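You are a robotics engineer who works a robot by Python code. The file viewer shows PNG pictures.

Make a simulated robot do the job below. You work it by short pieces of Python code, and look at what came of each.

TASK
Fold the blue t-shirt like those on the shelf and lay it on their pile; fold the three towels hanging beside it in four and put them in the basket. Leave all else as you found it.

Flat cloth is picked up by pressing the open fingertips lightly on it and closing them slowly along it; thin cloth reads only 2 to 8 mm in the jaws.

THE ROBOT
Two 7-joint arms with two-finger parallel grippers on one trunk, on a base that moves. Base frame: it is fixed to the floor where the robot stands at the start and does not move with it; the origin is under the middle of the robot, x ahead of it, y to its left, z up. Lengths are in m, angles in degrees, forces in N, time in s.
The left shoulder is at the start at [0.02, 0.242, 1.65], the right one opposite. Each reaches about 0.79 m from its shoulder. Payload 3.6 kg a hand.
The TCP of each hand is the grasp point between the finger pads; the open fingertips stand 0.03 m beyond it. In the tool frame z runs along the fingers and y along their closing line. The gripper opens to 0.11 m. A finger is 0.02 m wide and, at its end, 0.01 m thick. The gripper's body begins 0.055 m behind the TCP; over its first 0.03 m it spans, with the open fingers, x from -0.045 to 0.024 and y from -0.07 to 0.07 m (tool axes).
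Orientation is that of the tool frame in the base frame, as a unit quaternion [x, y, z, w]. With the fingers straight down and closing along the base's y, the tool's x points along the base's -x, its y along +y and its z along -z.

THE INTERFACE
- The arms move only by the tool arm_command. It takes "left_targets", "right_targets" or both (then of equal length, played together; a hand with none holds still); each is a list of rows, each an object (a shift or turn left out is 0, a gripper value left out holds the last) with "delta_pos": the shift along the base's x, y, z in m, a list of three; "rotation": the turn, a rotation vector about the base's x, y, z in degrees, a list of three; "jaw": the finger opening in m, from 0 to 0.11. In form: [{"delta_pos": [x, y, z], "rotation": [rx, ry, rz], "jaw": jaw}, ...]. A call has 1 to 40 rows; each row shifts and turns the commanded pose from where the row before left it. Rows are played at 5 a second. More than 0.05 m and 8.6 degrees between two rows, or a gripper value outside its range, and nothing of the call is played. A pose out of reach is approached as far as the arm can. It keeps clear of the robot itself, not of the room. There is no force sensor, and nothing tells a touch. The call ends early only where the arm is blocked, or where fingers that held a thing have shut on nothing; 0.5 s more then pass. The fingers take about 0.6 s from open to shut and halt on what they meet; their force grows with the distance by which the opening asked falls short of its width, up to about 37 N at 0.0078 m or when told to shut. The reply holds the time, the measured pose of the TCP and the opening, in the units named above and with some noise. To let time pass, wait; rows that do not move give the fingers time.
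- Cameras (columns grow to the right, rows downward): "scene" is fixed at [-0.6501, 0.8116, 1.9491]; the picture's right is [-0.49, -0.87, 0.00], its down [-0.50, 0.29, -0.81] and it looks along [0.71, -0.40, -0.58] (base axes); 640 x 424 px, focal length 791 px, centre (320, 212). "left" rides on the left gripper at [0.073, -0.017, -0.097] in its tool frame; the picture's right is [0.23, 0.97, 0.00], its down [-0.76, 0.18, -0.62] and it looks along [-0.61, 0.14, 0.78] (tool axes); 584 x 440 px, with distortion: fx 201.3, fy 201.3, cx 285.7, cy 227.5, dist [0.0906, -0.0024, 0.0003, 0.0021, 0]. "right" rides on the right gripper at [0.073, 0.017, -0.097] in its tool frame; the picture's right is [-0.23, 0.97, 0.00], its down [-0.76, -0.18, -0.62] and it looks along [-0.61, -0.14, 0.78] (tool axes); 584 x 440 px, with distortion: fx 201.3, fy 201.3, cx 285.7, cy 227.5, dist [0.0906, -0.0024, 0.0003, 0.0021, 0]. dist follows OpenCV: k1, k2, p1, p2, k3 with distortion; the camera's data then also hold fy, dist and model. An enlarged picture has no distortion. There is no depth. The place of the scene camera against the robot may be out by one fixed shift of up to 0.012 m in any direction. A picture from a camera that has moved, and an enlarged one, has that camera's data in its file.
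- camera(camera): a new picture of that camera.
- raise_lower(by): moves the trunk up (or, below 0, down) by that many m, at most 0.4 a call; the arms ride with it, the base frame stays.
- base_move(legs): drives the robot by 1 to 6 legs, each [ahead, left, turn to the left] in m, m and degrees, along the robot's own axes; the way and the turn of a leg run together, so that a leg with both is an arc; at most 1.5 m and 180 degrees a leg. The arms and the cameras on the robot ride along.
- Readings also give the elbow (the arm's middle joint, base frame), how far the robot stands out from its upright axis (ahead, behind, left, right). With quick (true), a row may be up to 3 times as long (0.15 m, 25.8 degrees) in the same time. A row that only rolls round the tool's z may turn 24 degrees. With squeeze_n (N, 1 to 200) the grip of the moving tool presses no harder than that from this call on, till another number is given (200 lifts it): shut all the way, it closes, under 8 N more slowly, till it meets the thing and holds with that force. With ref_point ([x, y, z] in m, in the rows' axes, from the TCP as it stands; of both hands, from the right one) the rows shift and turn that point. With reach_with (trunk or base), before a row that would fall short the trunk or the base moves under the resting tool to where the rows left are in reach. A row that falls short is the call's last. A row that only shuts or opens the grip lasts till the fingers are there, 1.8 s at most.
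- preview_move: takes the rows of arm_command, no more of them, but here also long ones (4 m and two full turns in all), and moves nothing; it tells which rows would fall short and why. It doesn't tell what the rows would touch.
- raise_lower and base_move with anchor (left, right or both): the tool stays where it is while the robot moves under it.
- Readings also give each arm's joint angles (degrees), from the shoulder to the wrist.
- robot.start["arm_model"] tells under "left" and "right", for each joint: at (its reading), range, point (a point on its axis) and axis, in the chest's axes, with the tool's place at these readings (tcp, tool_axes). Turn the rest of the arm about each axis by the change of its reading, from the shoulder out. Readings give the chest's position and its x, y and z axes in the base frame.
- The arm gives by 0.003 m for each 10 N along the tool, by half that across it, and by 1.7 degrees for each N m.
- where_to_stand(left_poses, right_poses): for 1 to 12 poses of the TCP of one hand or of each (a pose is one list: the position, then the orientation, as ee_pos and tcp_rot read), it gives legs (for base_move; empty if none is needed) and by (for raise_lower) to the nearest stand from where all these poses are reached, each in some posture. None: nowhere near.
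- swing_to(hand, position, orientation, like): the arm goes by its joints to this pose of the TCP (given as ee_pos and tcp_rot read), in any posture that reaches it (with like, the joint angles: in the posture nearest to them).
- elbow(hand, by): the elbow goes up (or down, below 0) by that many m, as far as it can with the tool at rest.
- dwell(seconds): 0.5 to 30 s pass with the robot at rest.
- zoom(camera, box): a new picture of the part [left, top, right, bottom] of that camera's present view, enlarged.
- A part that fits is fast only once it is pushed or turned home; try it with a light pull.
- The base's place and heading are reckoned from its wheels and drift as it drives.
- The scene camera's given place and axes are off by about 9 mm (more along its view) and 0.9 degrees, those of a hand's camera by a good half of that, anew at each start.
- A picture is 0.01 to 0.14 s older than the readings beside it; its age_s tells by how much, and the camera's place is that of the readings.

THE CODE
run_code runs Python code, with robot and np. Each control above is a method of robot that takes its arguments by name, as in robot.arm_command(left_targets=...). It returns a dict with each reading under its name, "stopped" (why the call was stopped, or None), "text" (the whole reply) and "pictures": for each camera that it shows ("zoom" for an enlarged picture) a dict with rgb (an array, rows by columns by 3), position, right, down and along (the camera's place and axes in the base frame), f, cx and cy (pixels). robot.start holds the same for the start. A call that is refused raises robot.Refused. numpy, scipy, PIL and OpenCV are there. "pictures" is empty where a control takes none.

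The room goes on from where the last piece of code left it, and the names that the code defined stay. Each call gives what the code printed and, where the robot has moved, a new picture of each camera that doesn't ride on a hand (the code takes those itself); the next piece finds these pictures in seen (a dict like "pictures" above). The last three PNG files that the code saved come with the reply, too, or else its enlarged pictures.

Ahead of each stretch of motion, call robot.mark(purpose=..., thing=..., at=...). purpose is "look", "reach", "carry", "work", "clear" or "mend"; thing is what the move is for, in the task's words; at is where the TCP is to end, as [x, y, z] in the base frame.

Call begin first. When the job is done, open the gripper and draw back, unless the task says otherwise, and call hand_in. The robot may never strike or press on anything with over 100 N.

Request:
begin()

```text
The code runs in /workdir/runs/start0.
time: 0.0
left_ee_pos: [0.4052, 0.311, 1.2806]
left_tcp_rot: [-0.004, 1.0, -0.001, -0.003]
left_grip_width: 0.11
left_joint angles: [32.6, 48.3, -44.1, 100.0, 93.5, -113.6, 73.8]
left_elbow: [0.158, 0.4609, 1.474]
right_ee_pos: [0.3409, -0.083, 1.2919]
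right_tcp_rot: [0.001, 1.0, -0.002, -0.002]
right_grip_width: 0.11
right_joint angles: [53.1, 27.2, -79.1, 109.1, 95.3, -115.0, 115.9]
right_elbow: [0.2551, -0.3589, 1.48]
trunk travel left (down, up): [-0.763, 0.0]
robot x, y, heading: [0.0, -0.0002, 0.1]
stands out: [0.46, 0.32, 0.54, 0.42]
chest position: [0.0002, 0.0003, 1.6497]
chest axes: [[1.0, 0.0, 0.0007], [0.0, 1.0, -0.0001], [-0.0007, 0.0001, 1.0]]
at 0 s; pictures: scene
```

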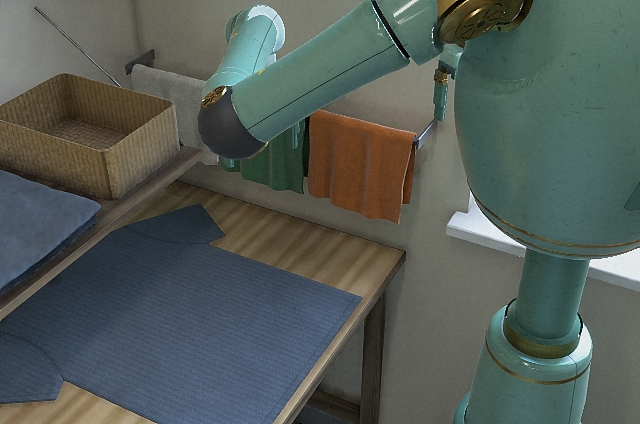

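```python
from PIL import Image
import json
print({k:(v if k not in('pictures','text') else '') for k,v in robot.start.items()})
for c in ['left','right']:
    r=robot.camera(camera=c)
    p=r['pictures'][c]
    print({k:v for k,v in p.items() if k!='rgb'})
    Image.fromarray(p['rgb']).resize((1168,880),Image.LANCZOS).save(f'{c}.png')
p=robot.start['pictures']['scene']
print({k:v for k,v in p.items() if k!='rgb'})
Image.fromarray(p['rgb']).resize((1280,848),Image.LANCZOS).save('scene.png')
```

```text
{'stopped': None, 'text': '', 'time': 0.0, 'left_ee_pos': [0.4052, 0.311, 1.2806], 'left_tcp_rot': [-0.004, 1.0, -0.001, -0.003], 'left_grip_width': 0.11, 'left_joint angles': [32.6, 48.3, -44.1, 100.0, 93.5, -113.6, 73.8], 'left_elbow': [0.158, 0.4609, 1.474], 'right_ee_pos': [0.3409, -0.083, 1.2919], 'right_tcp_rot': [0.001, 1.0, -0.002, -0.002], 'right_grip_width': 0.11, 'right_joint angles': [53.1, 27.2, -79.1, 109.1, 95.3, -115.0, 115.9], 'right_elbow': [0.2551, -0.3589, 1.48], 'trunk travel left (down, up)': [-0.763, 0.0], 'robot x, y, heading': [0.0, -0.0002, 0.1], 'stands out': [0.46, 0.32, 0.54, 0.42], 'chest position': [0.0002, 0.0003, 1.6497], 'chest axes': [[1.0, 0.0, 0.0007], [0.0, 1.0, -0.0001], [-0.0007, 0.0001, 1.0]], 'pictures': '', 'arm_model': {'left': {'at': [32.63, 48.26, -44.13, 99.99, 93.51, -113.64, 73.84], 'range': [[-66.0, 170.0], [-23.0, 147.0], [-147.0, 147.0], [2.0, 144.0], [-164.0, 164.0], [-164.0, 164.0], [-172.0, 172.0]], 'point': [[0.0194, 0.1735, 0.0003], [0.0194, 0.2416, 0.0003], [0.053, 0.3114, -0.0522], [0.1573, 0.4609, -0.1761], [0.2466, 0.4259, -0.188], [0.405, 0.3112, -0.1787], [0.4048, 0.3111, -0.2337]], 'axis': [[0.0, -1.0, -0.0001], [0.842, -0.0001, 0.5395], [-0.3592, -0.7462, 0.5605], [-0.2973, -0.4778, -0.8266], [-0.8089, 0.586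, -0.0477], [-0.8272, -0.2473, 0.5045], [0.0047, 0.0018, 1.0]], 'slides': [False, False, False, False, False, False, False], 'tcp': [0.4042, 0.3108, -0.3687], 'tool_axes': [[-1.0, -0.0087, 0.0047], [-0.0087, 1.0, -0.0018], [-0.0047, -0.0018, -1.0]]}, 'right': {'at': [53.06, 27.23, -79.07, 109.11, 95.31, -115.03, 115.86], 'range': [[-66.0, 170.0], [-23.0, 147.0], [-147.0, 147.0], [2.0, 144.0], [-164.0, 164.0], [-164.0, 164.0], [-172.0, 172.0]], 'point': [[0.0194, -0.1738, 0.0002], [0.0194, -0.2419, 0.0002], [0.086, -0.2847, -0.0498], [0.255, -0.3591, -0.1699], [0.2989, -0.2736, -0.1799], [0.3408, -0.0827, -0.1675], [0.3406, -0.0828, -0.2225]], 'axis': [[0.0, -1.0, -0.0001], [-0.6007, 0.0001, -0.7995], [0.7109, -0.4574, -0.5342], [0.5204, -0.1687, 0.8371], [0.2142, 0.9747, 0.0632], [0.7782, 0.3749, -0.5039], [-0.0033, -0.0032, -1.0]], 'slides': [False, False, False, False, False, False, False], 'tcp': [0.3402, -0.0833, -0.3575], 'tool_axes': [[-1.0, 0.0016, 0.0033], [0.0016, 1.0, -0.0032], [-0.0033, -0.0032, -1.0]]}}}
{'position': array([0.333 , 0.2936, 1.3785]), 'right': array([-2.353e-01,  9.719e-01, -6.000e-04]), 'down': array([0.7634, 0.1852, 0.6188]), 'along': array([ 0.6015,  0.1452, -0.7855]), 'f': 201.3, 'cx': 285.7, 'cy': 227.5, 'fy': 201.3, 'dist': array([ 0.0906, -0.0024,  0.0003,  0.0021,  0.    ]), 'model': 'radial', 'age_s': 0.037}
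{'position': array([ 0.2694, -0.0661,  1.3897]), 'right': array([ 0.2289,  0.9735, -0.0041]), 'down': array([ 0.7638, -0.1769,  0.6209]), 'along': array([ 0.6036, -0.1453, -0.784 ]), 'f': 201.3, 'cx': 285.7, 'cy': 227.5, 'fy': 201.3, 'dist': array([ 0.0906, -0.0024,  0.0003,  0.0021,  0.    ]), 'model': 'radial', 'age_s': 0.036}
{'position': array([-0.6501,  0.8116,  1.9491]), 'right': array([-0.4947, -0.8691,  0.    ]), 'down': array([-0.5044,  0.2871, -0.8143]), 'along': array([ 0.7077, -0.4028, -0.5804]), 'f': 791.2, 'cx': 320.0, 'cy': 212.0, 'age_s': 0.091}
at 0 s; pictures: left.png, right.png, scene.png
```

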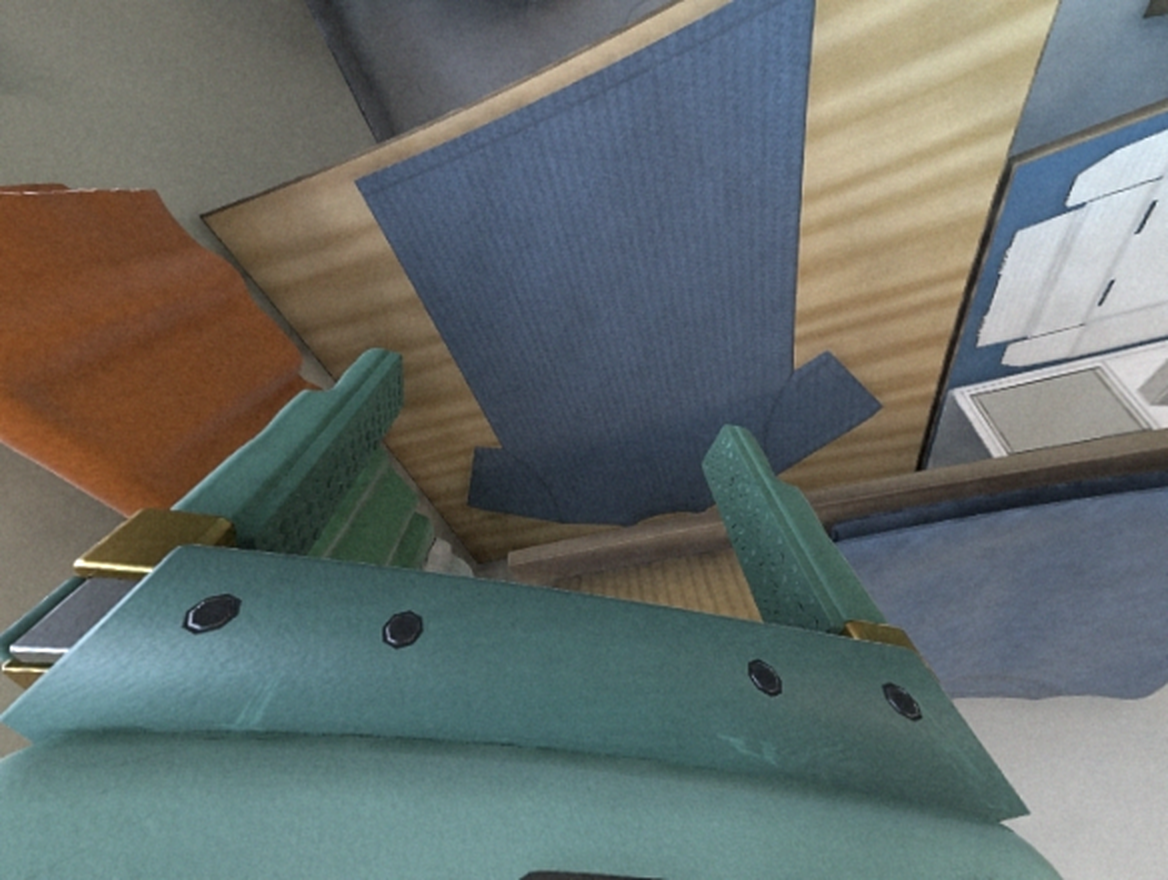

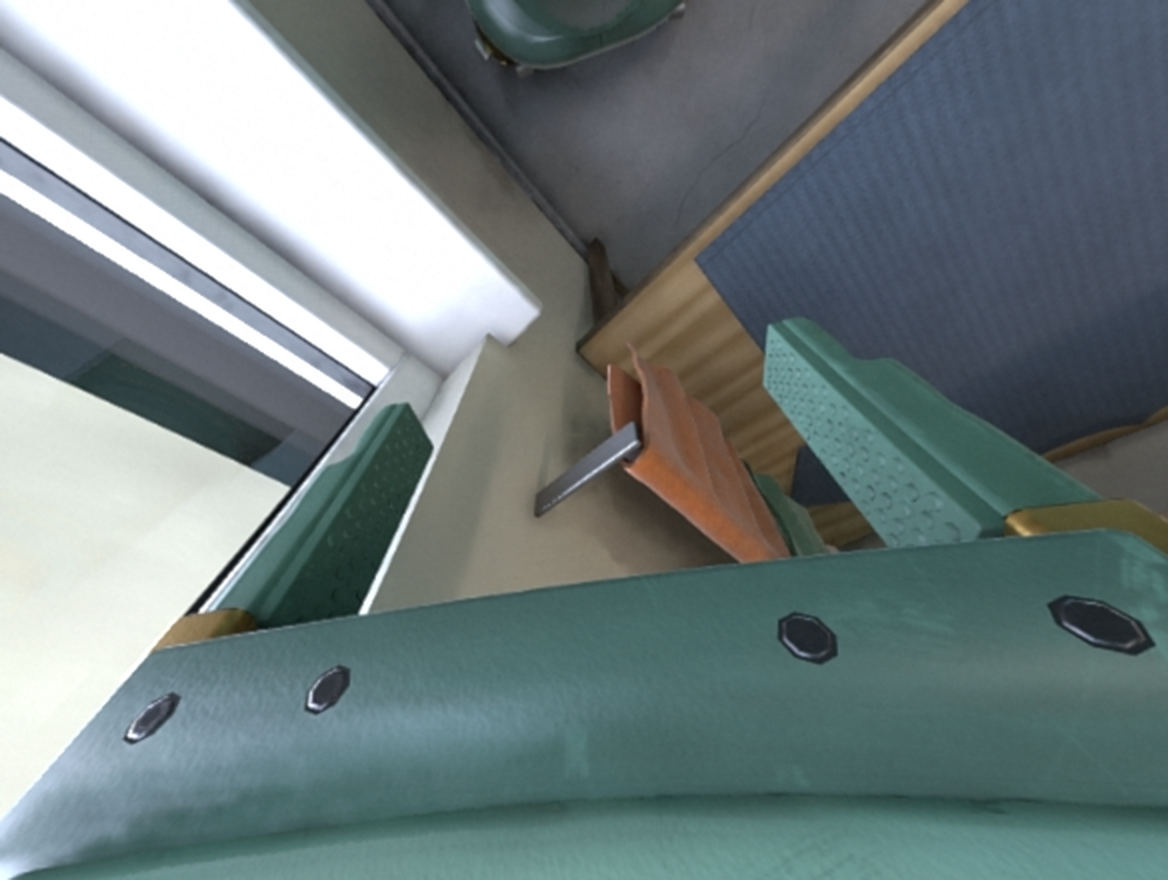

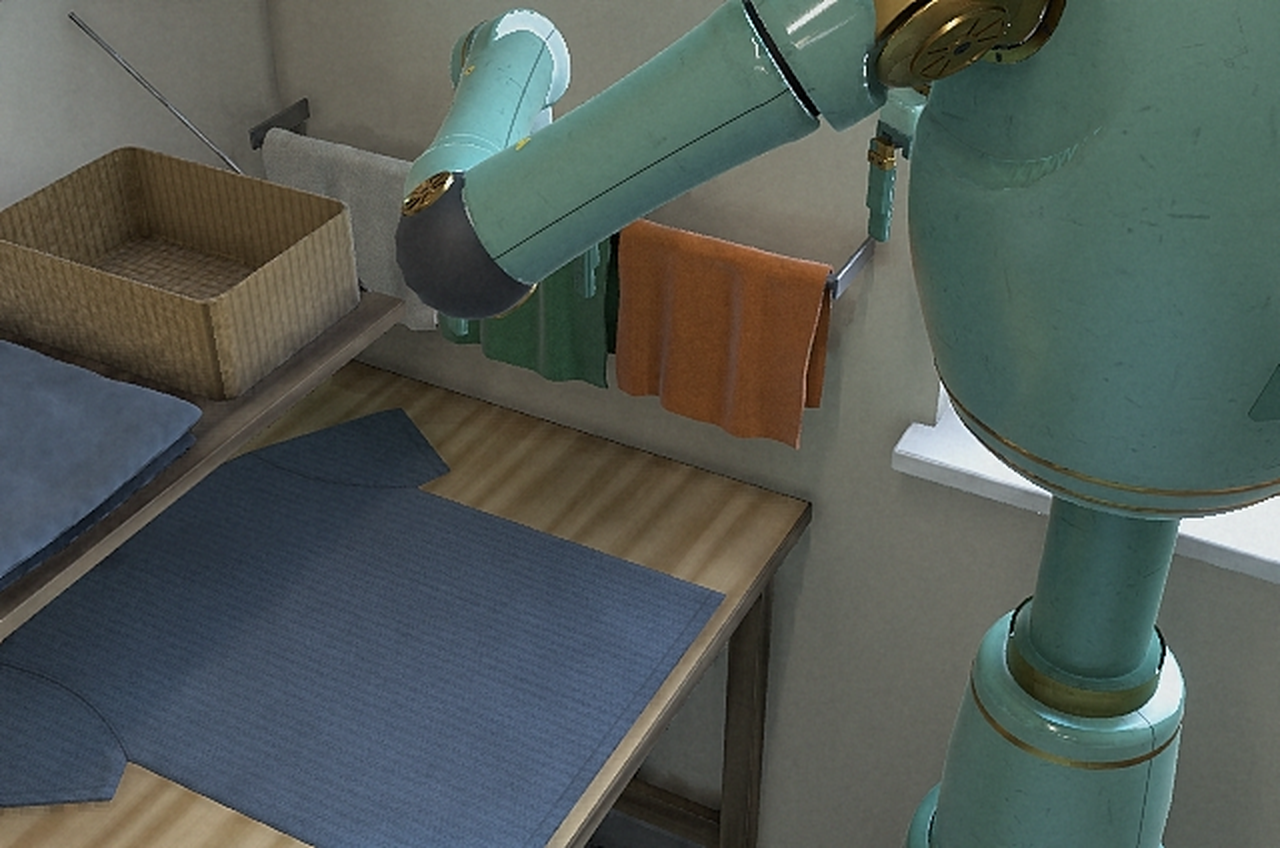

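```python
import cv2
from scipy.spatial.transform import Rotation as R
def ray(p,u,v):
    f=p['f'];fy=p.get('fy',f)
    if 'dist' in p and p['dist'] is not None and np.any(p['dist']):
        K=np.array([[f,0,p['cx']],[0,fy,p['cy']],[0,0,1.]])
        xy=cv2.undistortPointsIter(np.array([[[u,v]]],float),K,np.array(p['dist'],float),None,None,(3,100,1e-9))[0,0]
    else: xy=[(u-p['cx'])/f,(v-p['cy'])/fy]
    d=xy[0]*np.array(p['right'])+xy[1]*np.array(p['down'])+np.array(p['along'])
    return np.array(p['position']),d/np.linalg.norm(d)
def onz(p,u,v,z):
    o,d=ray(p,u,v);return o+d*(z-o[2])/d[2]
def tri(*obs):
    A=np.zeros((3,3));b=np.zeros(3);rs=[ray(*o) for o in obs]
    for o,d in rs:
        M=np.eye(3)-np.outer(d,d);A+=M;b+=M@o
    x=np.linalg.solve(A,b)
    return x.round(4),[round(float(np.linalg.norm(np.cross(x-o,d))),4) for o,d in rs]
def proj(p,X):
    X=np.atleast_2d(X)-np.array(p['position'])
    x=X@p['right'];y=X@p['down'];z=X@p['along']
    a=x/z;b=y/z
    if 'dist' in p and p['dist'] is not None:
        k1,k2,p1,p2,k3=p['dist'];r2=a*a+b*b;g=1+k1*r2+k2*r2**2+k3*r2**3
        a,b=a*g+2*p1*a*b+p2*(r2+2*a*a), b*g+p1*(r2+2*b*b)+2*p2*a*b
    return np.c_[a*p['f']+p['cx'],b*p.get('fy',p['f'])+p['cy']],z
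def cam(c,save=True,s=2):
    p=robot.camera(camera=c)['pictures'][c]
    if save: Image.fromarray(p['rgb']).resize((p['rgb'].shape[1]*s,p['rgb'].shape[0]*s),Image.LANCZOS).save(f'{c}.png')
    return p
S0=cam('scene',False);L0=cam('left',False);R0=cam('right',False)
h=lambda p,u,v:(p,u/2-.25,v/2-.25)
print('table corner',tri(h(S0,812,503),h(L0,201,216),h(R0,577,347)))
print('hem R',tri(h(S0,725,595),h(L0,356,180),h(R0,696,260)))
print('armpit R',tri(h(S0,419,487),h(L0,500,448)))
print('sleeve R low',tri(h(S0,450,470),h(L0,474,448),h(R0,799,447)))
print('sleeve R up',tri(h(S0,402,408),h(L0,469,506)))
print('armpit L',tri(h(S0,129,762),h(L0,793,372)))
print('sleeve L low',tri(h(S0,114,800),h(L0,828,351)))
print('orange low corner',tri(h(S0,798,447),h(L0,157,191),h(R0,629,344)))
print('rail end',tri(h(S0,835,290),h(R0,636,435)))
print('shelf corner',tri(h(S0,405,300),h(L0,510,553)))
```

```text
table corner (array([ 0.5378, -0.1172,  0.773 ]), [0.014, 0.0088, 0.0085])
hem R (array([0.4495, 0.0655, 0.7753]), [0.0109, 0.0097, 0.0027])
armpit R (array([0.8512, 0.2716, 0.7291]), [0.0056, 0.0056])
sleeve R low (array([0.8262, 0.2344, 0.7665]), [0.0087, 0.0126, 0.0046])
sleeve R up (array([1.0368, 0.2215, 0.722 ]), [0.002, 0.002])
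armpit L (array([0.5509, 0.7168, 0.7596]), [0.0018, 0.0018])
sleeve L low (array([0.5058, 0.7432, 0.7641]), [0.0026, 0.0026])
orange low corner (array([ 0.48  , -0.0433,  0.9214]), [0.0112, 0.0083, 0.0035])
rail end (array([ 0.4732, -0.0594,  1.1151]), [0.0014, 0.0014])
shelf corner (array([0.7239, 0.3142, 1.0804]), [0.0041, 0.0041])
at 0 s; pictures: none, as the robot has not moved
```

```python
def topdown(p,z,x0,x1,y0,y1,res=0.002,M=None,grid=0.1,name=None):
    # picture: up=+x, left=+y in frame M (4x4 frame->base)
    xs=np.arange(x1,x0,-res);ys=np.arange(y1,y0,-res)
    X,Y=np.meshgrid(xs,ys,indexing='ij')
    P=np.c_[X.ravel(),Y.ravel(),np.full(X.size,z)]
    if M is not None: P=P@M[:3,:3].T+M[:3,3]
    uv,zz=proj(p,P)
    uv[zz<0.02]=-10
    Xc=P-np.array(p['position']); ang=np.linalg.norm(Xc,axis=1)/np.maximum(zz,1e-6); uv[ang>3]=-10
    im=cv2.remap(p['rgb'],uv[:,0].reshape(X.shape).astype('f4'),uv[:,1].reshape(X.shape).astype('f4'),cv2.INTER_CUBIC)
    im=im.copy()
    if grid:
        ov=im.copy()
        for g in np.arange(np.ceil(x0/grid)*grid,x1,grid):
            r=int(round((x1-g)/res));cv2.line(ov,(0,r),(im.shape[1],r),(255,255,0),1)
        for g in np.arange(np.ceil(y0/grid)*grid,y1,grid):
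            c=int(round((y1-g)/res));cv2.line(ov,(c,0),(c,im.shape[0]),(255,255,0),1)
        im=cv2.addWeighted(im,.75,ov,.25,0)
        for g in np.arange(np.ceil(x0/grid)*grid,x1,grid):
            r=int(round((x1-g)/res));cv2.putText(im,f'{g:.2f}',(2,r-2),0,.4,(255,255,0),1)
        for g in np.arange(np.ceil(y0/grid)*grid,y1,grid):
            c=int(round((y1-g)/res));cv2.putText(im,f'{g:.2f}',(c+2,12),0,.4,(255,255,0),1)
    if name: Image.fromarray(im).save(name)
    return im
topdown(S0,0.76,-0.3,1.4,-0.5,1.3,name='a.png');topdown(L0,0.76,-0.3,1.4,-0.5,1.3,name='b.png');topdown(R0,0.76,-0.3,1.4,-0.5,1.3,name='c.png')
```

```text
at 0 s; pictures: a.png, b.png, c.png
```

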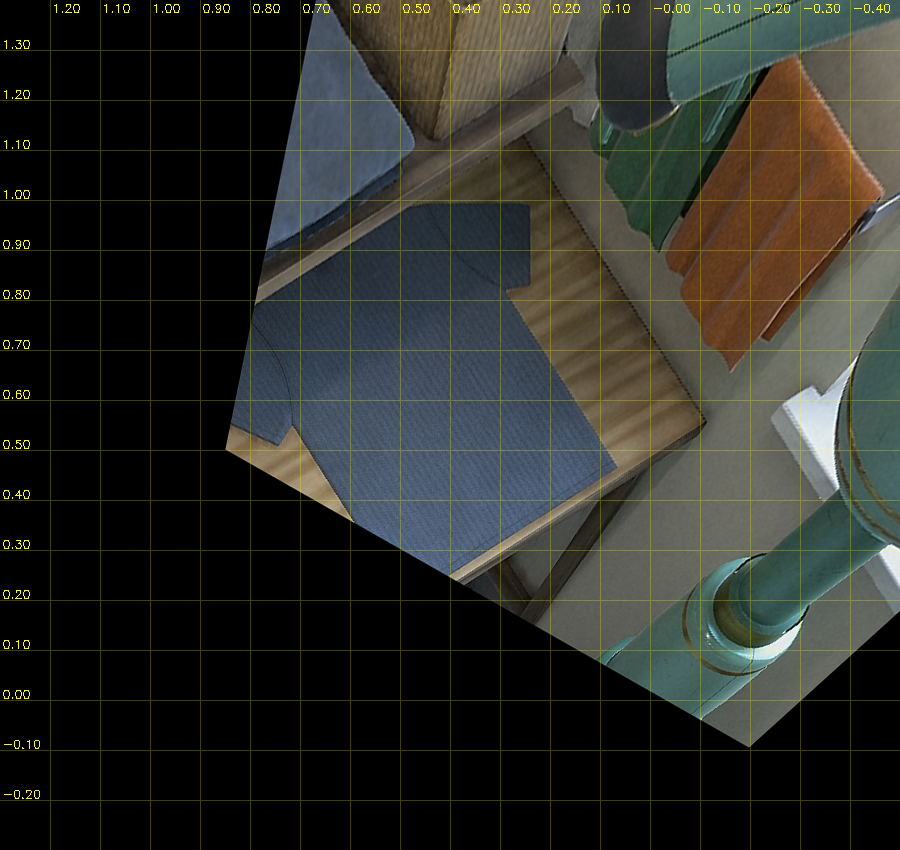

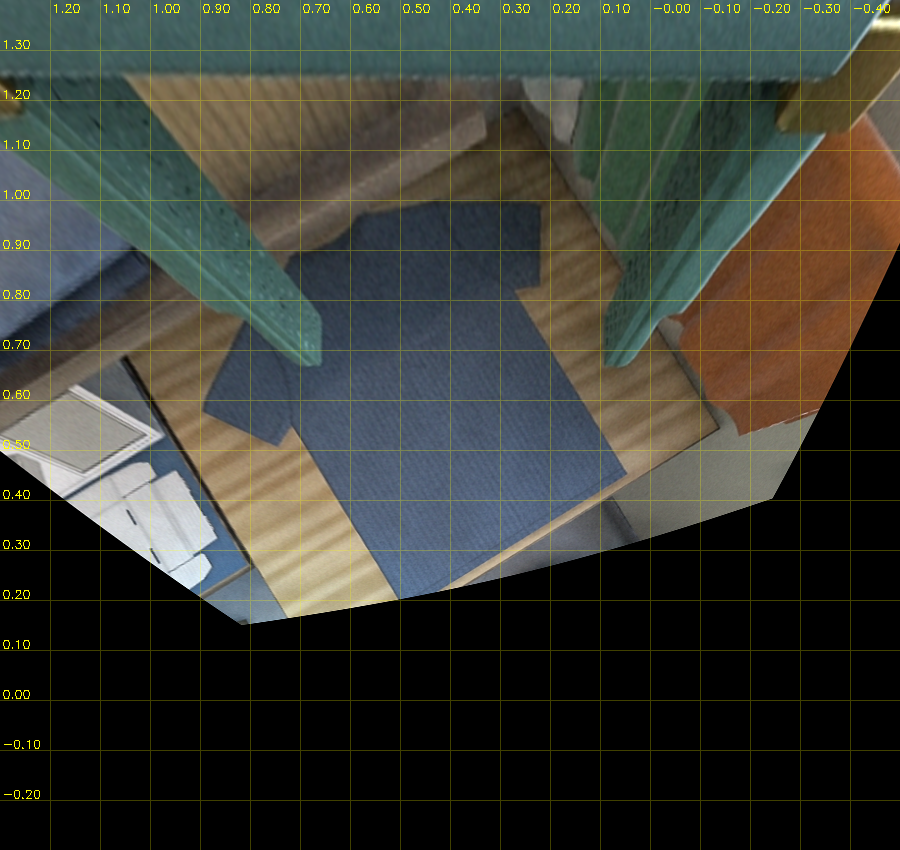

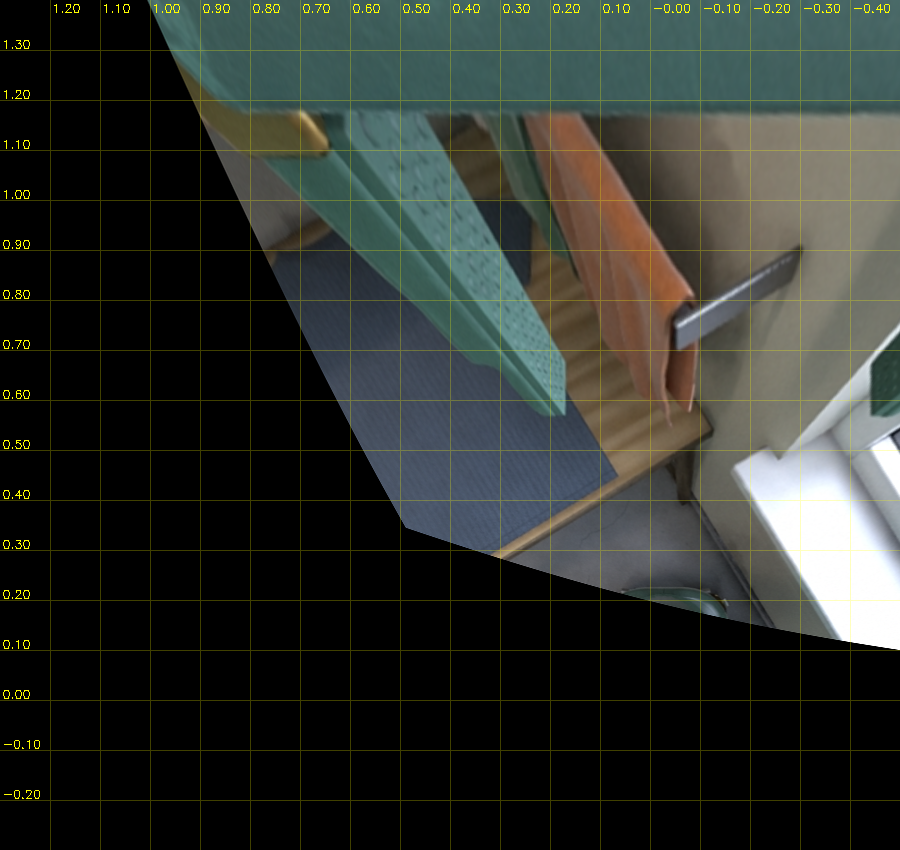

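```python
def zoom(c,box,name):
    p=robot.zoom(camera=c,box=box)['pictures']['zoom'];Image.fromarray(p['rgb']).save(name);return p
Z1=zoom('scene',[0,150,180,330],'a.png')
Z2=zoom('left',[384,200,584,400],'b.png')
Z3=zoom('scene',[0,0,240,200],'c.png')
print(Z1['rgb'].shape,{k:v for k,v in Z1.items() if k!='rgb'})
```

```text
(424, 640, 3) {'position': array([-0.6501,  0.8116,  1.9491]), 'right': array([-0.4947, -0.8691,  0.    ]), 'down': array([-0.5044,  0.2871, -0.8143]), 'along': array([ 0.7077, -0.4028, -0.5804]), 'f': 1863.7, 'cx': 753.8, 'cy': 146.0, 'age_s': 0.091}
at 0 s; pictures: a.png, b.png, c.png
```

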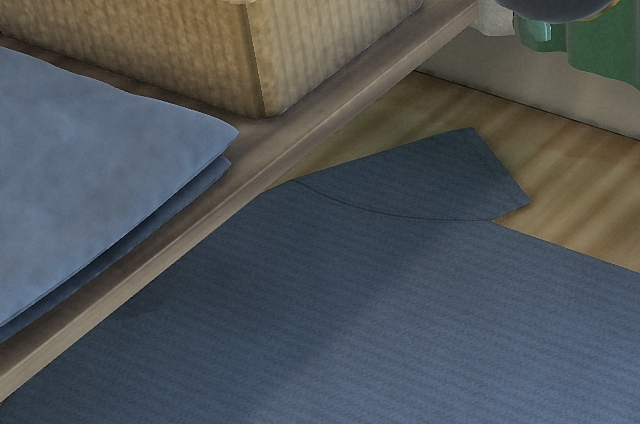

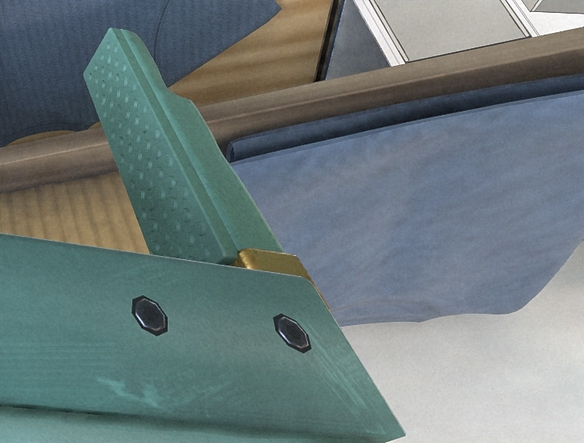

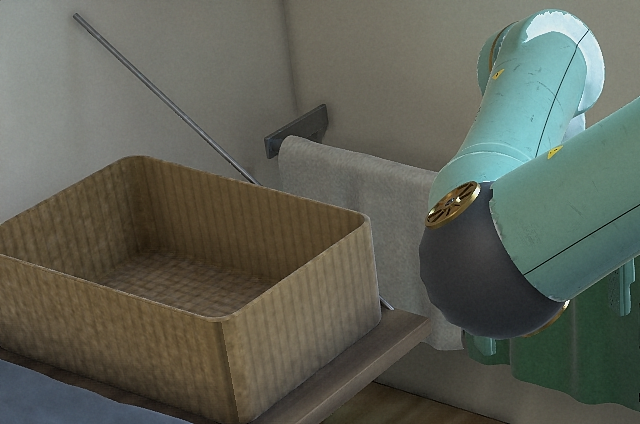

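```python
TH=np.radians(31.3)
M=np.eye(4);M[:3,:3]=R.from_euler('z',TH).as_matrix()
def toT(x): return np.array(x)@M[:3,:3]
def toB(x): return np.array(x)@M[:3,:3].T
Z2=zoom('left',[384,200,584,400],'z.png')
topdown(S0,1.11,0.6,1.4,-0.4,0.8,M=M,res=0.0013,name='a.png');topdown(L0,1.11,0.6,1.4,-0.4,0.8,M=M,res=0.0013,name='b.png')
topdown(L0,0.76,0.2,1.4,-0.5,1.2,M=M,res=0.0015,name='c.png')
def T(*o): 
    x,e=tri(*o);return toT(x).round(3),e
print('pile corner lower',T((Z1,230,163),(Z2,228,152)))
```

```text
pile corner lower (array([0.782, 0.216, 1.116]), [0.0078, 0.0078])
at 0 s; pictures: a.png, b.png, c.png
```

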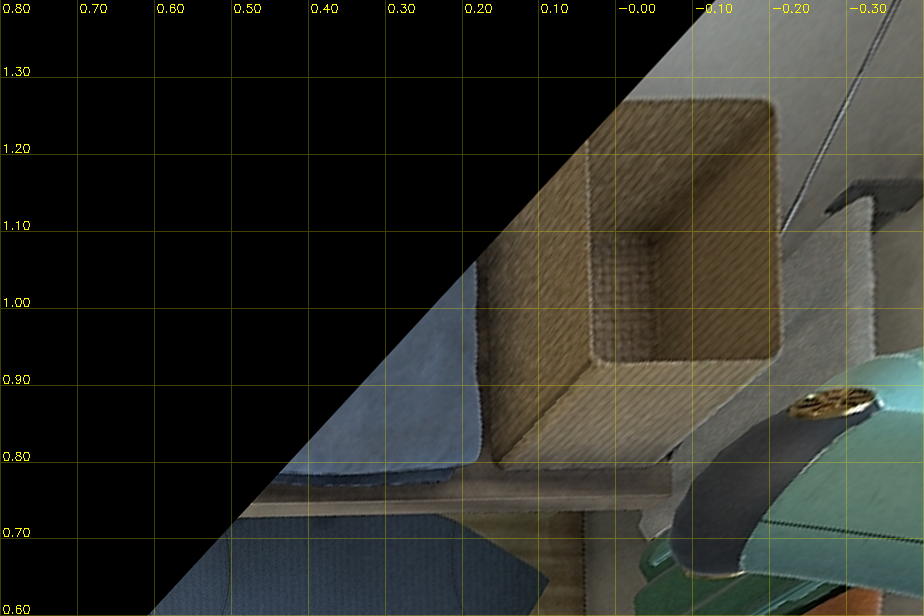

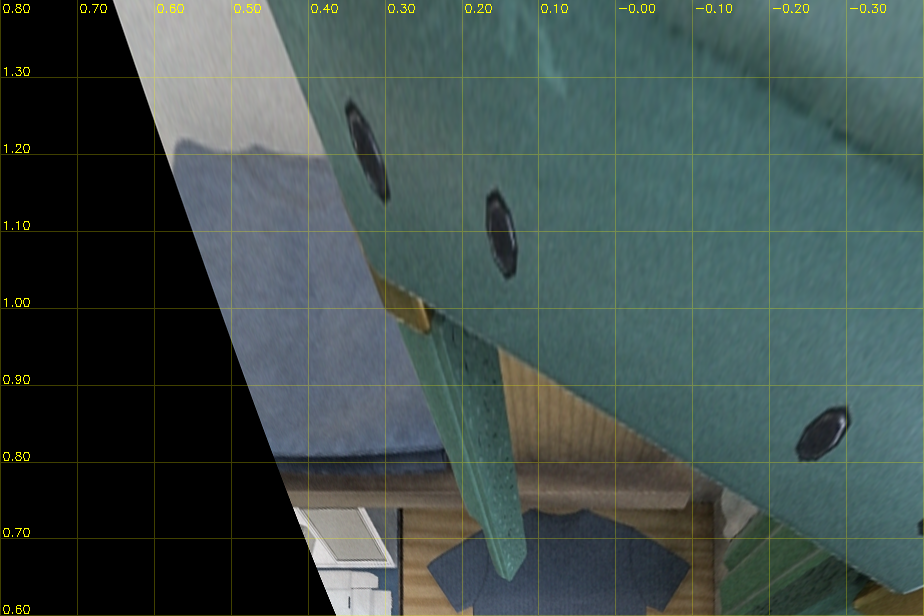

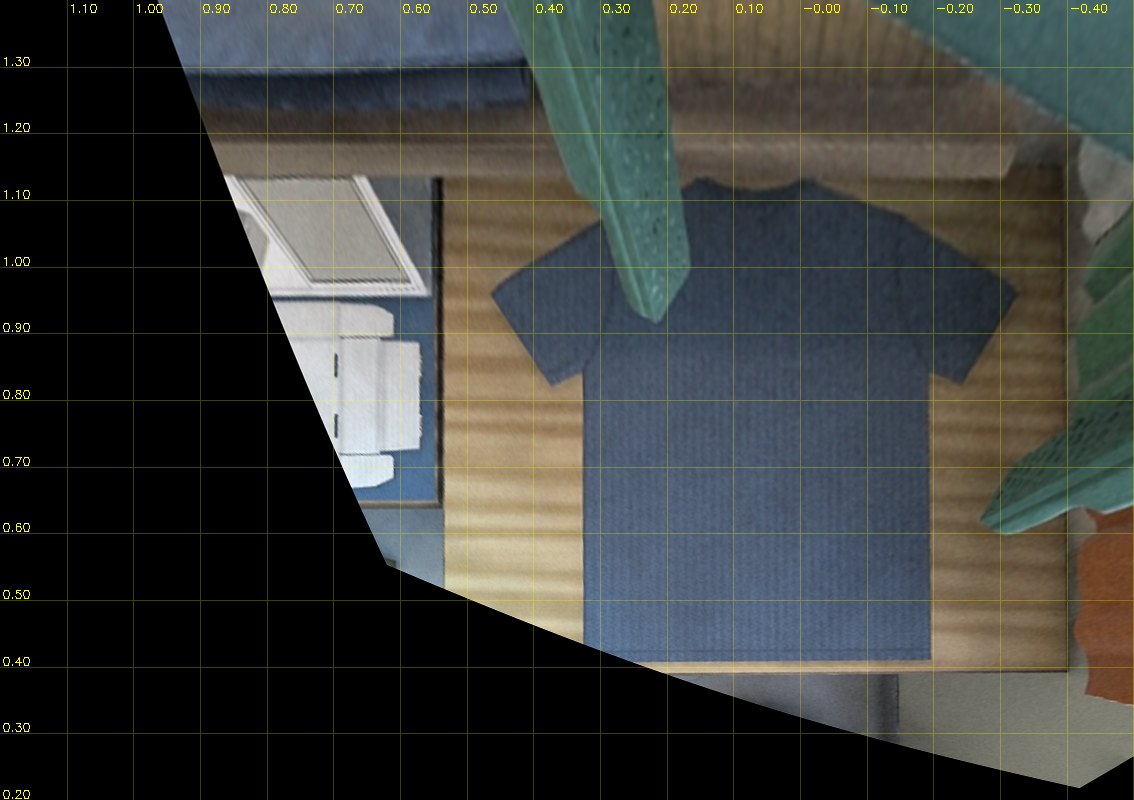

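```python
Za=zoom('left',[260,210,380,300],'a.png')
Zb=zoom('left',[464,290,584,380],'b.png')
def quatT(pitch=0,yaw=0,roll=0):
    # fingers down, closing along v; roll about tool z(as yaw about vertical first), pitch tilts the fingers toward +u; yaw about vertical, in T frame
    r=R.from_euler('z',np.degrees(TH)+yaw,degrees=True)*R.from_euler('y',-pitch,degrees=True)*R.from_euler('z',roll,degrees=True)*R.from_quat([0,1,0,0])
    return r
def poseB(pT,r): return list(map(float,np.r_[toB(pT),r.as_quat()]))
for nm,pl,pr in [('hem',[poseB([0.45,0.3,0.79],quatT())],[poseB([0.45,-0.17,0.79],quatT())]),
   ('shoulders0',[poseB([1.05,0.25,0.79],quatT())],[poseB([1.05,-0.12,0.79],quatT())]),
   ('shoulders45',[poseB([1.05,0.25,0.79],quatT(45))],[poseB([1.05,-0.12,0.79],quatT(45))]),
   ('pileback',[poseB([1.1,0.5,1.16],quatT(45))],[poseB([1.1,0.22,1.16],quatT(45))])]:
    r=robot.where_to_stand(left_poses=pl,right_poses=pr);print(nm,r['text'])
```

```text
hem legs: []
by: -0.6
shoulders0 legs: None
by: None
shoulders45 legs: None
by: None
pileback legs: None
by: None
at 0 s; pictures: scene, a.png, b.png
```

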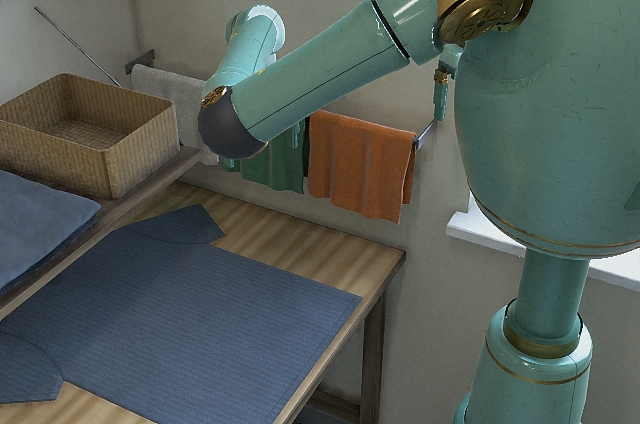

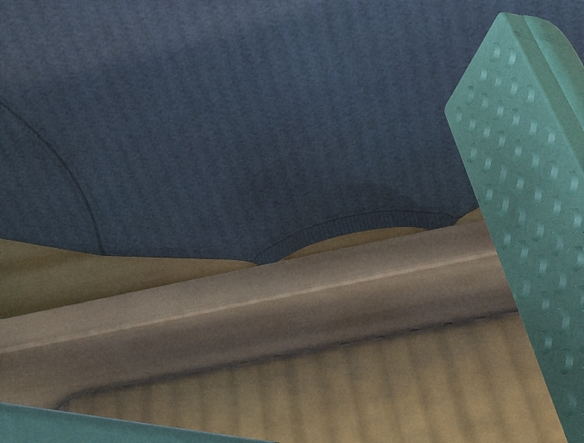

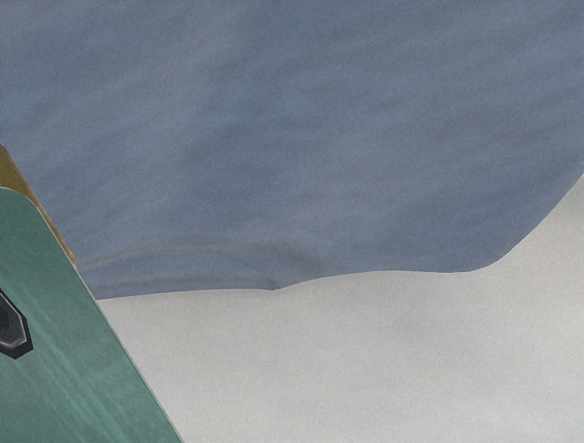

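```python
for z in [0.79,1.16]:
  for pitch in [0,30,60,85]:
    for u in [0.6,0.7,0.8,0.9,1.0,1.1]:
        r=robot.where_to_stand(left_poses=[poseB([u,0.25,z],quatT(pitch))],right_poses=[poseB([u,-0.1,z],quatT(pitch))])
        print(z,pitch,u,r['text'].replace('\n',' '))
```

```text
0.79 0 0.6 legs: [[0.15, 0.15, 0.0]] by: -0.5
0.79 0 0.7 legs: [[0.15, 0.225, 0.0], [0.0, 0.0, 15.0]] by: -0.5
0.79 0 0.8 legs: [[0.225, 0.225, 0.0], [0.0, 0.0, 30.0]] by: -0.5
0.79 0 0.9 legs: [[0.225, 0.225, 0.0], [0.0, 0.0, 30.0]] by: -0.5
0.79 0 1.0 legs: None by: None
0.79 0 1.1 legs: None by: None
0.79 30 0.6 legs: [[0.075, 0.15, 0.0]] by: -0.5
0.79 30 0.7 legs: [[0.075, 0.075, 0.0], [0.0, 0.0, 15.0]] by: -0.6
0.79 30 0.8 legs: [[0.075, 0.225, 0.0], [0.0, 0.0, 15.0]] by: -0.6
0.79 30 0.9 legs: [[0.225, 0.225, 0.0], [0.0, 0.0, 30.0]] by: -0.5
0.79 30 1.0 legs: [[0.225, 0.225, 0.0], [0.0, 0.0, 30.0]] by: -0.5
0.79 30 1.1 legs: None by: None
0.79 60 0.6 legs: [[0.075, 0.075, 0.0]] by: -0.5
0.79 60 0.7 legs: [[0.0, 0.0, 15.0]] by: -0.7
0.79 60 0.8 legs: [[0.075, 0.075, 0.0], [0.0, 0.0, 15.0]] by: -0.7
0.79 60 0.9 legs: [[0.075, 0.075, 0.0], [0.0, 0.0, 30.0]] by: -0.7
0.79 60 1.0 legs: [[0.225, 0.225, 0.0], [0.0, 0.0, 30.0]] by: -0.5
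0.79 60 1.1 legs: None by: None
0.79 85 0.6 legs: [[0.0, 0.075, 0.0]] by: -0.6
0.79 85 0.7 legs: [[0.0, 0.0, 15.0]] by: -0.7
0.79 85 0.8 legs: [[0.075, 0.075, 0.0], [0.0, 0.0, 15.0]] by: -0.7
0.79 85 0.9 legs: [[0.075, 0.075, 0.0], [0.0, 0.0, 30.0]] by: -0.7
0.79 85 1.0 legs: [[0.225, 0.225, 0.0], [0.0, 0.0, 30.0]] by: -0.5
0.79 85 1.1 legs: None by: None
1.16 0 0.6 legs: [[0.15, 0.15, 0.0], [0.0, 0.0, 15.0]] by: -0.2
1.16 0 0.7 legs: [[0.15, 0.15, 0.0], [0.0, 0.0, 30.0]] by: -0.3
1.16 0 0.8 legs: [[0.225, 0.225, 0.0], [0.0, 0.0, 30.0]] by: -0.5
1.16 0 0.9 legs: [[0.225, 0.225, 0.0], [0.0, 0.0, 30.0]] by: -0.5
1.16 0 1.0 legs: None by: None
1.16 0 1.1 legs: None by: None
1.16 30 0.6 legs: [[0.15, 0.15, 0.0]] by: -0.1
1.16 30 0.7 legs: [[0.15, 0.225, 0.0]] by: -0.2
1.16 30 0.8 legs: [[0.15, 0.15, 0.0], [0.0, 0.0, 30.0]] by: -0.3
1.16 30 0.9 legs: [[0.225, 0.225, 0.0], [0.0, 0.0, 30.0]] by: -0.5
1.16 30 1.0 legs: [[0.225, 0.225, 0.0], [0.0, 0.0, 30.0]] by: -0.5
1.16 30 1.1 legs: None by: None
1.16 60 0.6 legs: [[0.075, 0.075, 0.0]] by: -0.2
1.16 60 0.7 legs: [[0.15, 0.15, 0.0]] by: -0.2
1.16 60 0.8 legs: [[0.15, 0.15, 0.0], [0.0, 0.0, 15.0]] by: -0.3
1.16 60 0.9 legs: [[0.15, 0.225, 0.0], [0.0, 0.0, 30.0]] by: -0.3
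1.16 60 1.0 legs: [[0.225, 0.225, 0.0], [0.0, 0.0, 30.0]] by: -0.5
1.16 60 1.1 legs: [[0.225, 0.225, 0.0], [0.0, 0.0, 30.0]] by: -0.5
1.16 85 0.6 legs: [[0.15, 0.075, 0.0]] by: -0.2
1.16 85 0.7 legs: [[0.15, 0.225, 0.0]] by: -0.2
1.16 85 0.8 legs: [[0.15, 0.15, 0.0], [0.0, 0.0, 15.0]] by: -0.3
1.16 85 0.9 legs: [[0.15, 0.3, 0.0]] by: -0.5
1.16 85 1.0 legs: [[0.225, 0.15, 0.0], [0.0, 0.0, 30.0]] by: -0.5
1.16 85 1.1 legs: [[0.225, 0.225, 0.0], [0.0, 0.0, 30.0]] by: -0.5
at 0 s; pictures: scene
```

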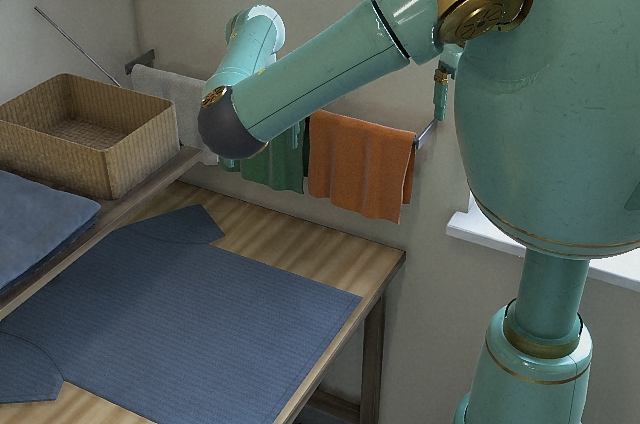

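```python
im=cv2.resize(S0['rgb'],None,fx=2,fy=2,interpolation=cv2.INTER_CUBIC)
for z in np.arange(0.5,1.7,0.1):
    for rad,col in [(0.1,(255,255,0)),(0.2,(255,0,0))]:
        a=np.linspace(0,2*np.pi,60)
        uv,_=proj(S0,np.c_[rad*np.cos(a),rad*np.sin(a),np.full(60,z)])
        cv2.polylines(im,[(uv*2+.5).astype(np.int32)],True,col,1)
    uv,_=proj(S0,[0,0,z]);cv2.putText(im,f'{z:.1f}',tuple((uv[0]*2).astype(int)),0,.5,(255,255,255),1);cv2.circle(im,tuple((uv[0]*2).astype(int)),2,(255,255,255))
Image.fromarray(im).save('a.png')
zoom('scene',[260,284,470,424],'b.png')
topdown(R0,0.15,-0.4,0.9,-0.7,0.5,M=M,res=0.002,name='c.png');
r=robot.preview_move(left_targets=[{'delta_pos':[0.1,0,-0.5]}]);print(r['text'])
r=robot.preview_move(left_targets=[{'delta_pos':[0.5,0,-0.5]}]);print(r['text'])
```

```text
left hand would fall short: row 1 (row 1: the arm is stretched; short by 0.27 m and 0.0 degrees; the last pose is in reach with the trunk moved by -0.4 m; with reach_with the robot looks for a place from which the rows are in reach)
left hand would fall short: row 1 (row 1: the arm is stretched; short by 0.525 m and 0.0 degrees; no clear posture reaches the last pose from here; it does with the base 0.6 m ahead and 0.0 to the left and the trunk moved by -0.3; with reach_with the robot looks for a place from which the rows are in reach)
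at 0 s; pictures: scene, a.png, b.png, c.png
```

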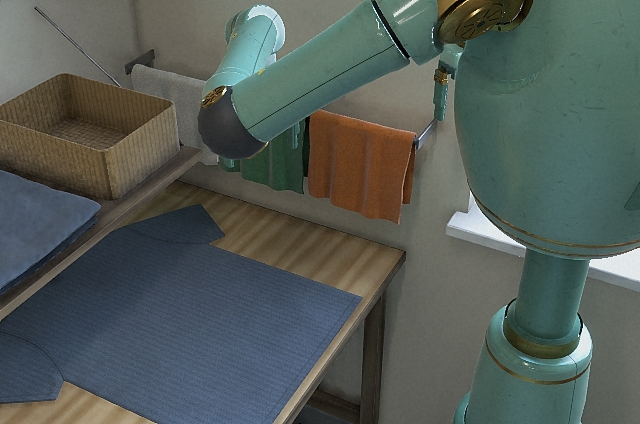

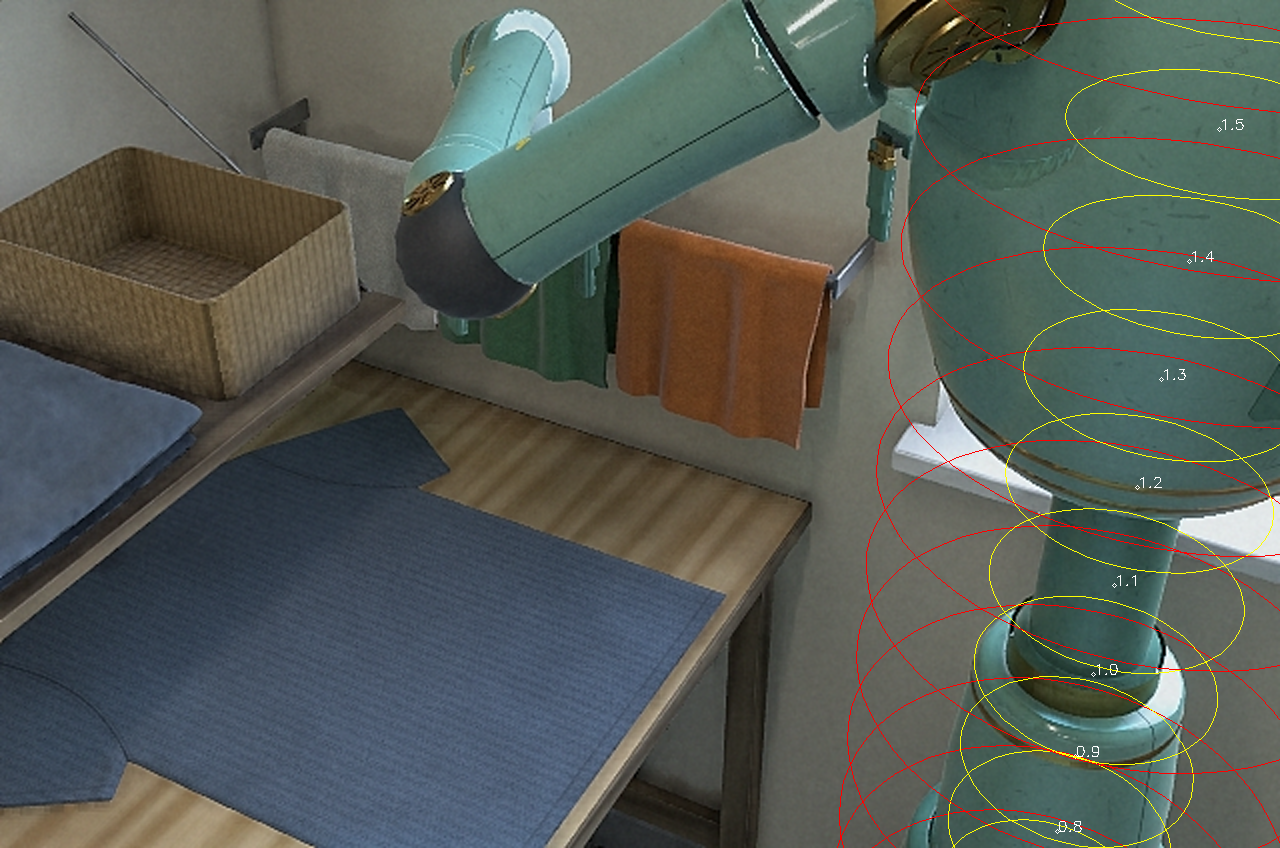

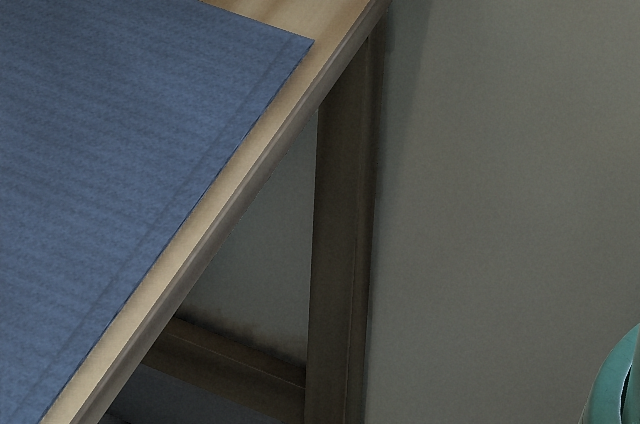

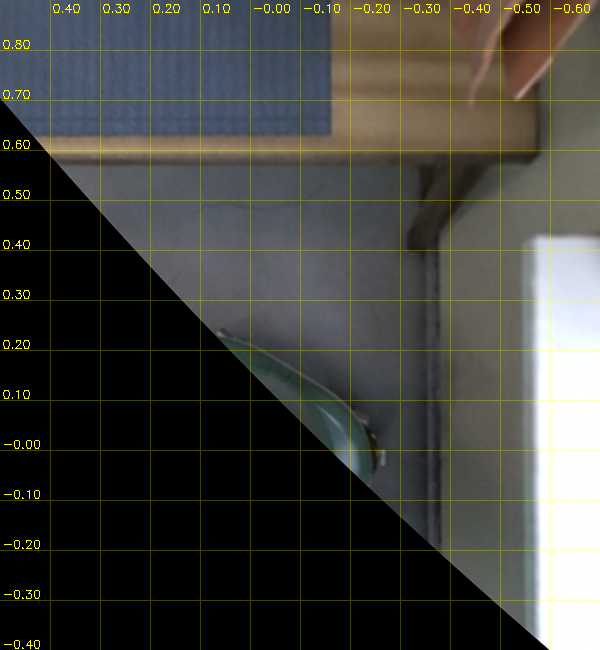

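```python
def qB(pitch): return R.from_euler('y',-pitch,degrees=True)*R.from_quat([0,1,0,0])
for z in [0.5,0.79,1.0,1.16,1.4]:
  for pitch in [0,45,85]:
    out=[]
    for x in np.arange(0.45,1.15,0.05):
        r=robot.where_to_stand(left_poses=[list(map(float,np.r_[x,0.242,z,qB(pitch).as_quat()]))])
        t=r['text'].split('\n')
        if 'legs: []' in t[0]: out.append((round(x,2),t[1][4:]))
    print(z,pitch,' '.join(f'{a}:{b}' for a,b in out))
```

```text
0.5 0 0.45:-0.6 0.5:-0.7 0.55:-0.7
0.5 45 0.45:-0.6 0.5:-0.6 0.55:-0.7 0.6:-0.7 0.65:-0.7
0.5 85 0.45:-0.7 0.5:-0.7 0.55:-0.7 0.6:-0.7
0.79 0 0.45:-0.4 0.5:-0.5 0.55:-0.6 0.6:-0.6 0.65:-0.7
0.79 45 0.45:-0.4 0.5:-0.4 0.55:-0.4 0.6:-0.5 0.65:-0.5 0.7:-0.6 0.75:-0.7
0.79 85 0.45:-0.4 0.5:-0.5 0.55:-0.5 0.6:-0.5 0.65:-0.6 0.7:-0.6 0.75:-0.7 0.8:-0.7
1.0 0 0.45:-0.3
1.0 45 0.45:-0.2 0.5:-0.2 0.55:-0.3 0.6:-0.3 0.65:-0.4 0.7:-0.5
1.0 85 0.45:-0.3 0.5:-0.3 0.55:-0.3 0.6:-0.4 0.65:-0.4 0.7:-0.5 0.75:-0.6
1.16 0 0.45:-0.1
1.16 45 0.45:0.0 0.5:-0.1 0.55:-0.1 0.6:-0.2 0.65:-0.3
1.16 85 0.45:-0.1 0.5:-0.1 0.55:-0.2 0.6:-0.2 0.65:-0.3 0.7:-0.4
1.4 0 0.45:0.0 0.5:0.0
1.4 45 0.45:0.0 0.5:0.0 0.55:0.0 0.6:0.0
1.4 85 0.45:0.0 0.5:0.0 0.55:0.0 0.6:0.0 0.65:-0.1
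at 0 s; pictures: scene
```

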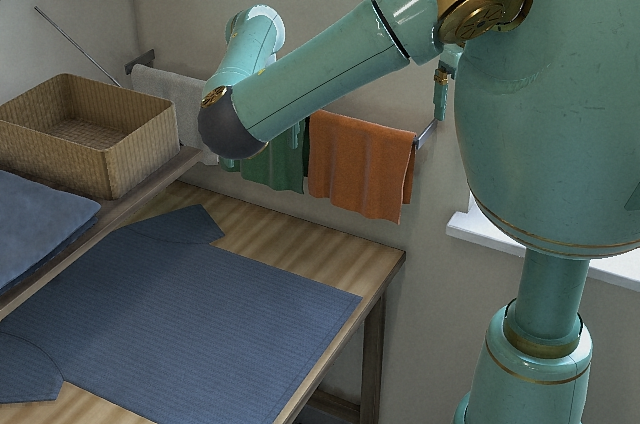

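```python
ST=dict(robot.start)
def upd(r):
    for k,v in r.items():
        if k not in('pictures',): ST[k]=v
    return r
def show(r=None):
    if r is not None:
        upd(r)
        if r.get('stopped'): print('STOPPED',r['stopped'])
    b=ST['robot x, y, heading']
    print('t',ST['time'],'base T',toT([b[0],b[1],0])[:2].round(3),'hd',round(b[2]-31.3,1),'chest',toT(ST['chest position']).round(3),'bow',round(np.degrees(np.arcsin(-ST['chest axes'][0][2])),1),'out',ST['stands out'],'travel',ST['trunk travel left (down, up)'])
    for s in('left','right'):
        q=(R.from_euler('z',-TH)*R.from_quat(ST[s+'_tcp_rot'])).as_matrix()
        print(' ',s,toT(ST[s+'_ee_pos']).round(3),'z',q[:,2].round(2),'y',q[:,1].round(2),'jaw',ST[s+'_grip_width'],'elb',toT(ST[s+'_elbow']).round(3),ST[s+'_joint angles'])
def leg_to(u,v,hd):
    b=ST['robot x, y, heading'];t=toB([u,v,0])[:2]-np.array(b[:2]);h=np.radians(b[2])
    d=np.array([[np.cos(h),np.sin(h)],[-np.sin(h),np.cos(h)]])@t
    th=np.radians(hd+31.3-b[2])
    if abs(th)>1e-3:
        V=np.array([[np.sin(th),-(1-np.cos(th))],[1-np.cos(th),np.sin(th)]])/th;d=np.linalg.solve(V,d)
    return [float(d[0]),float(d[1]),float(np.degrees(th))]
def mark(purpose,thing,pT): robot.mark(purpose=purpose,thing=thing,at=[float(x) for x in toB(pT).round(3)])
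mark('reach','blue t-shirt',[0.55,0.4,1.28])
r=robot.base_move(legs=[leg_to(0.03,0.28,-25)]);print(r['text'][:300]);show(r)
L1=cam('left');R1=cam('right')
```

```text
time: 3.2
left_ee_pos: [0.2494, 0.6034, 1.2805]
left_tcp_rot: [-0.059, 0.998, -0.002, -0.002]
left_grip_width: 0.11
left_joint angles: [32.6, 48.2, -44.2, 100.0, 93.5, -113.6, 73.9]
left_elbow: [-0.012, 0.7251, 1.4739]
right_ee_pos: [0.2286, 0.2047, 1.2924]
right_tcp_rot: [-0.053, 0.999, -0.002, -0.
t 3.2 base T [0.032 0.276] hd -25.0 chest [0.028 0.276 1.65 ] bow -0.1 out [0.46, 0.32, 0.54, 0.42] travel [-0.763, 0.0]
  left [0.527 0.386 1.28 ] z [-0.01 -0.   -1.  ] y [ 0.42  0.91 -0.  ] jaw 0.11 elb [0.366 0.626 1.474] [32.6, 48.2, -44.2, 100.0, 93.5, -113.6, 73.9]
  right [0.302 0.056 1.292] z [-0.01 -0.   -1.  ] y [ 0.43  0.9  -0.  ] jaw 0.11 elb [ 0.107 -0.159  1.48 ] [53.1, 27.3, -79.1, 109.2, 95.4, -115.1, 115.9]
at 3 s; pictures: scene, left.png, right.png
```

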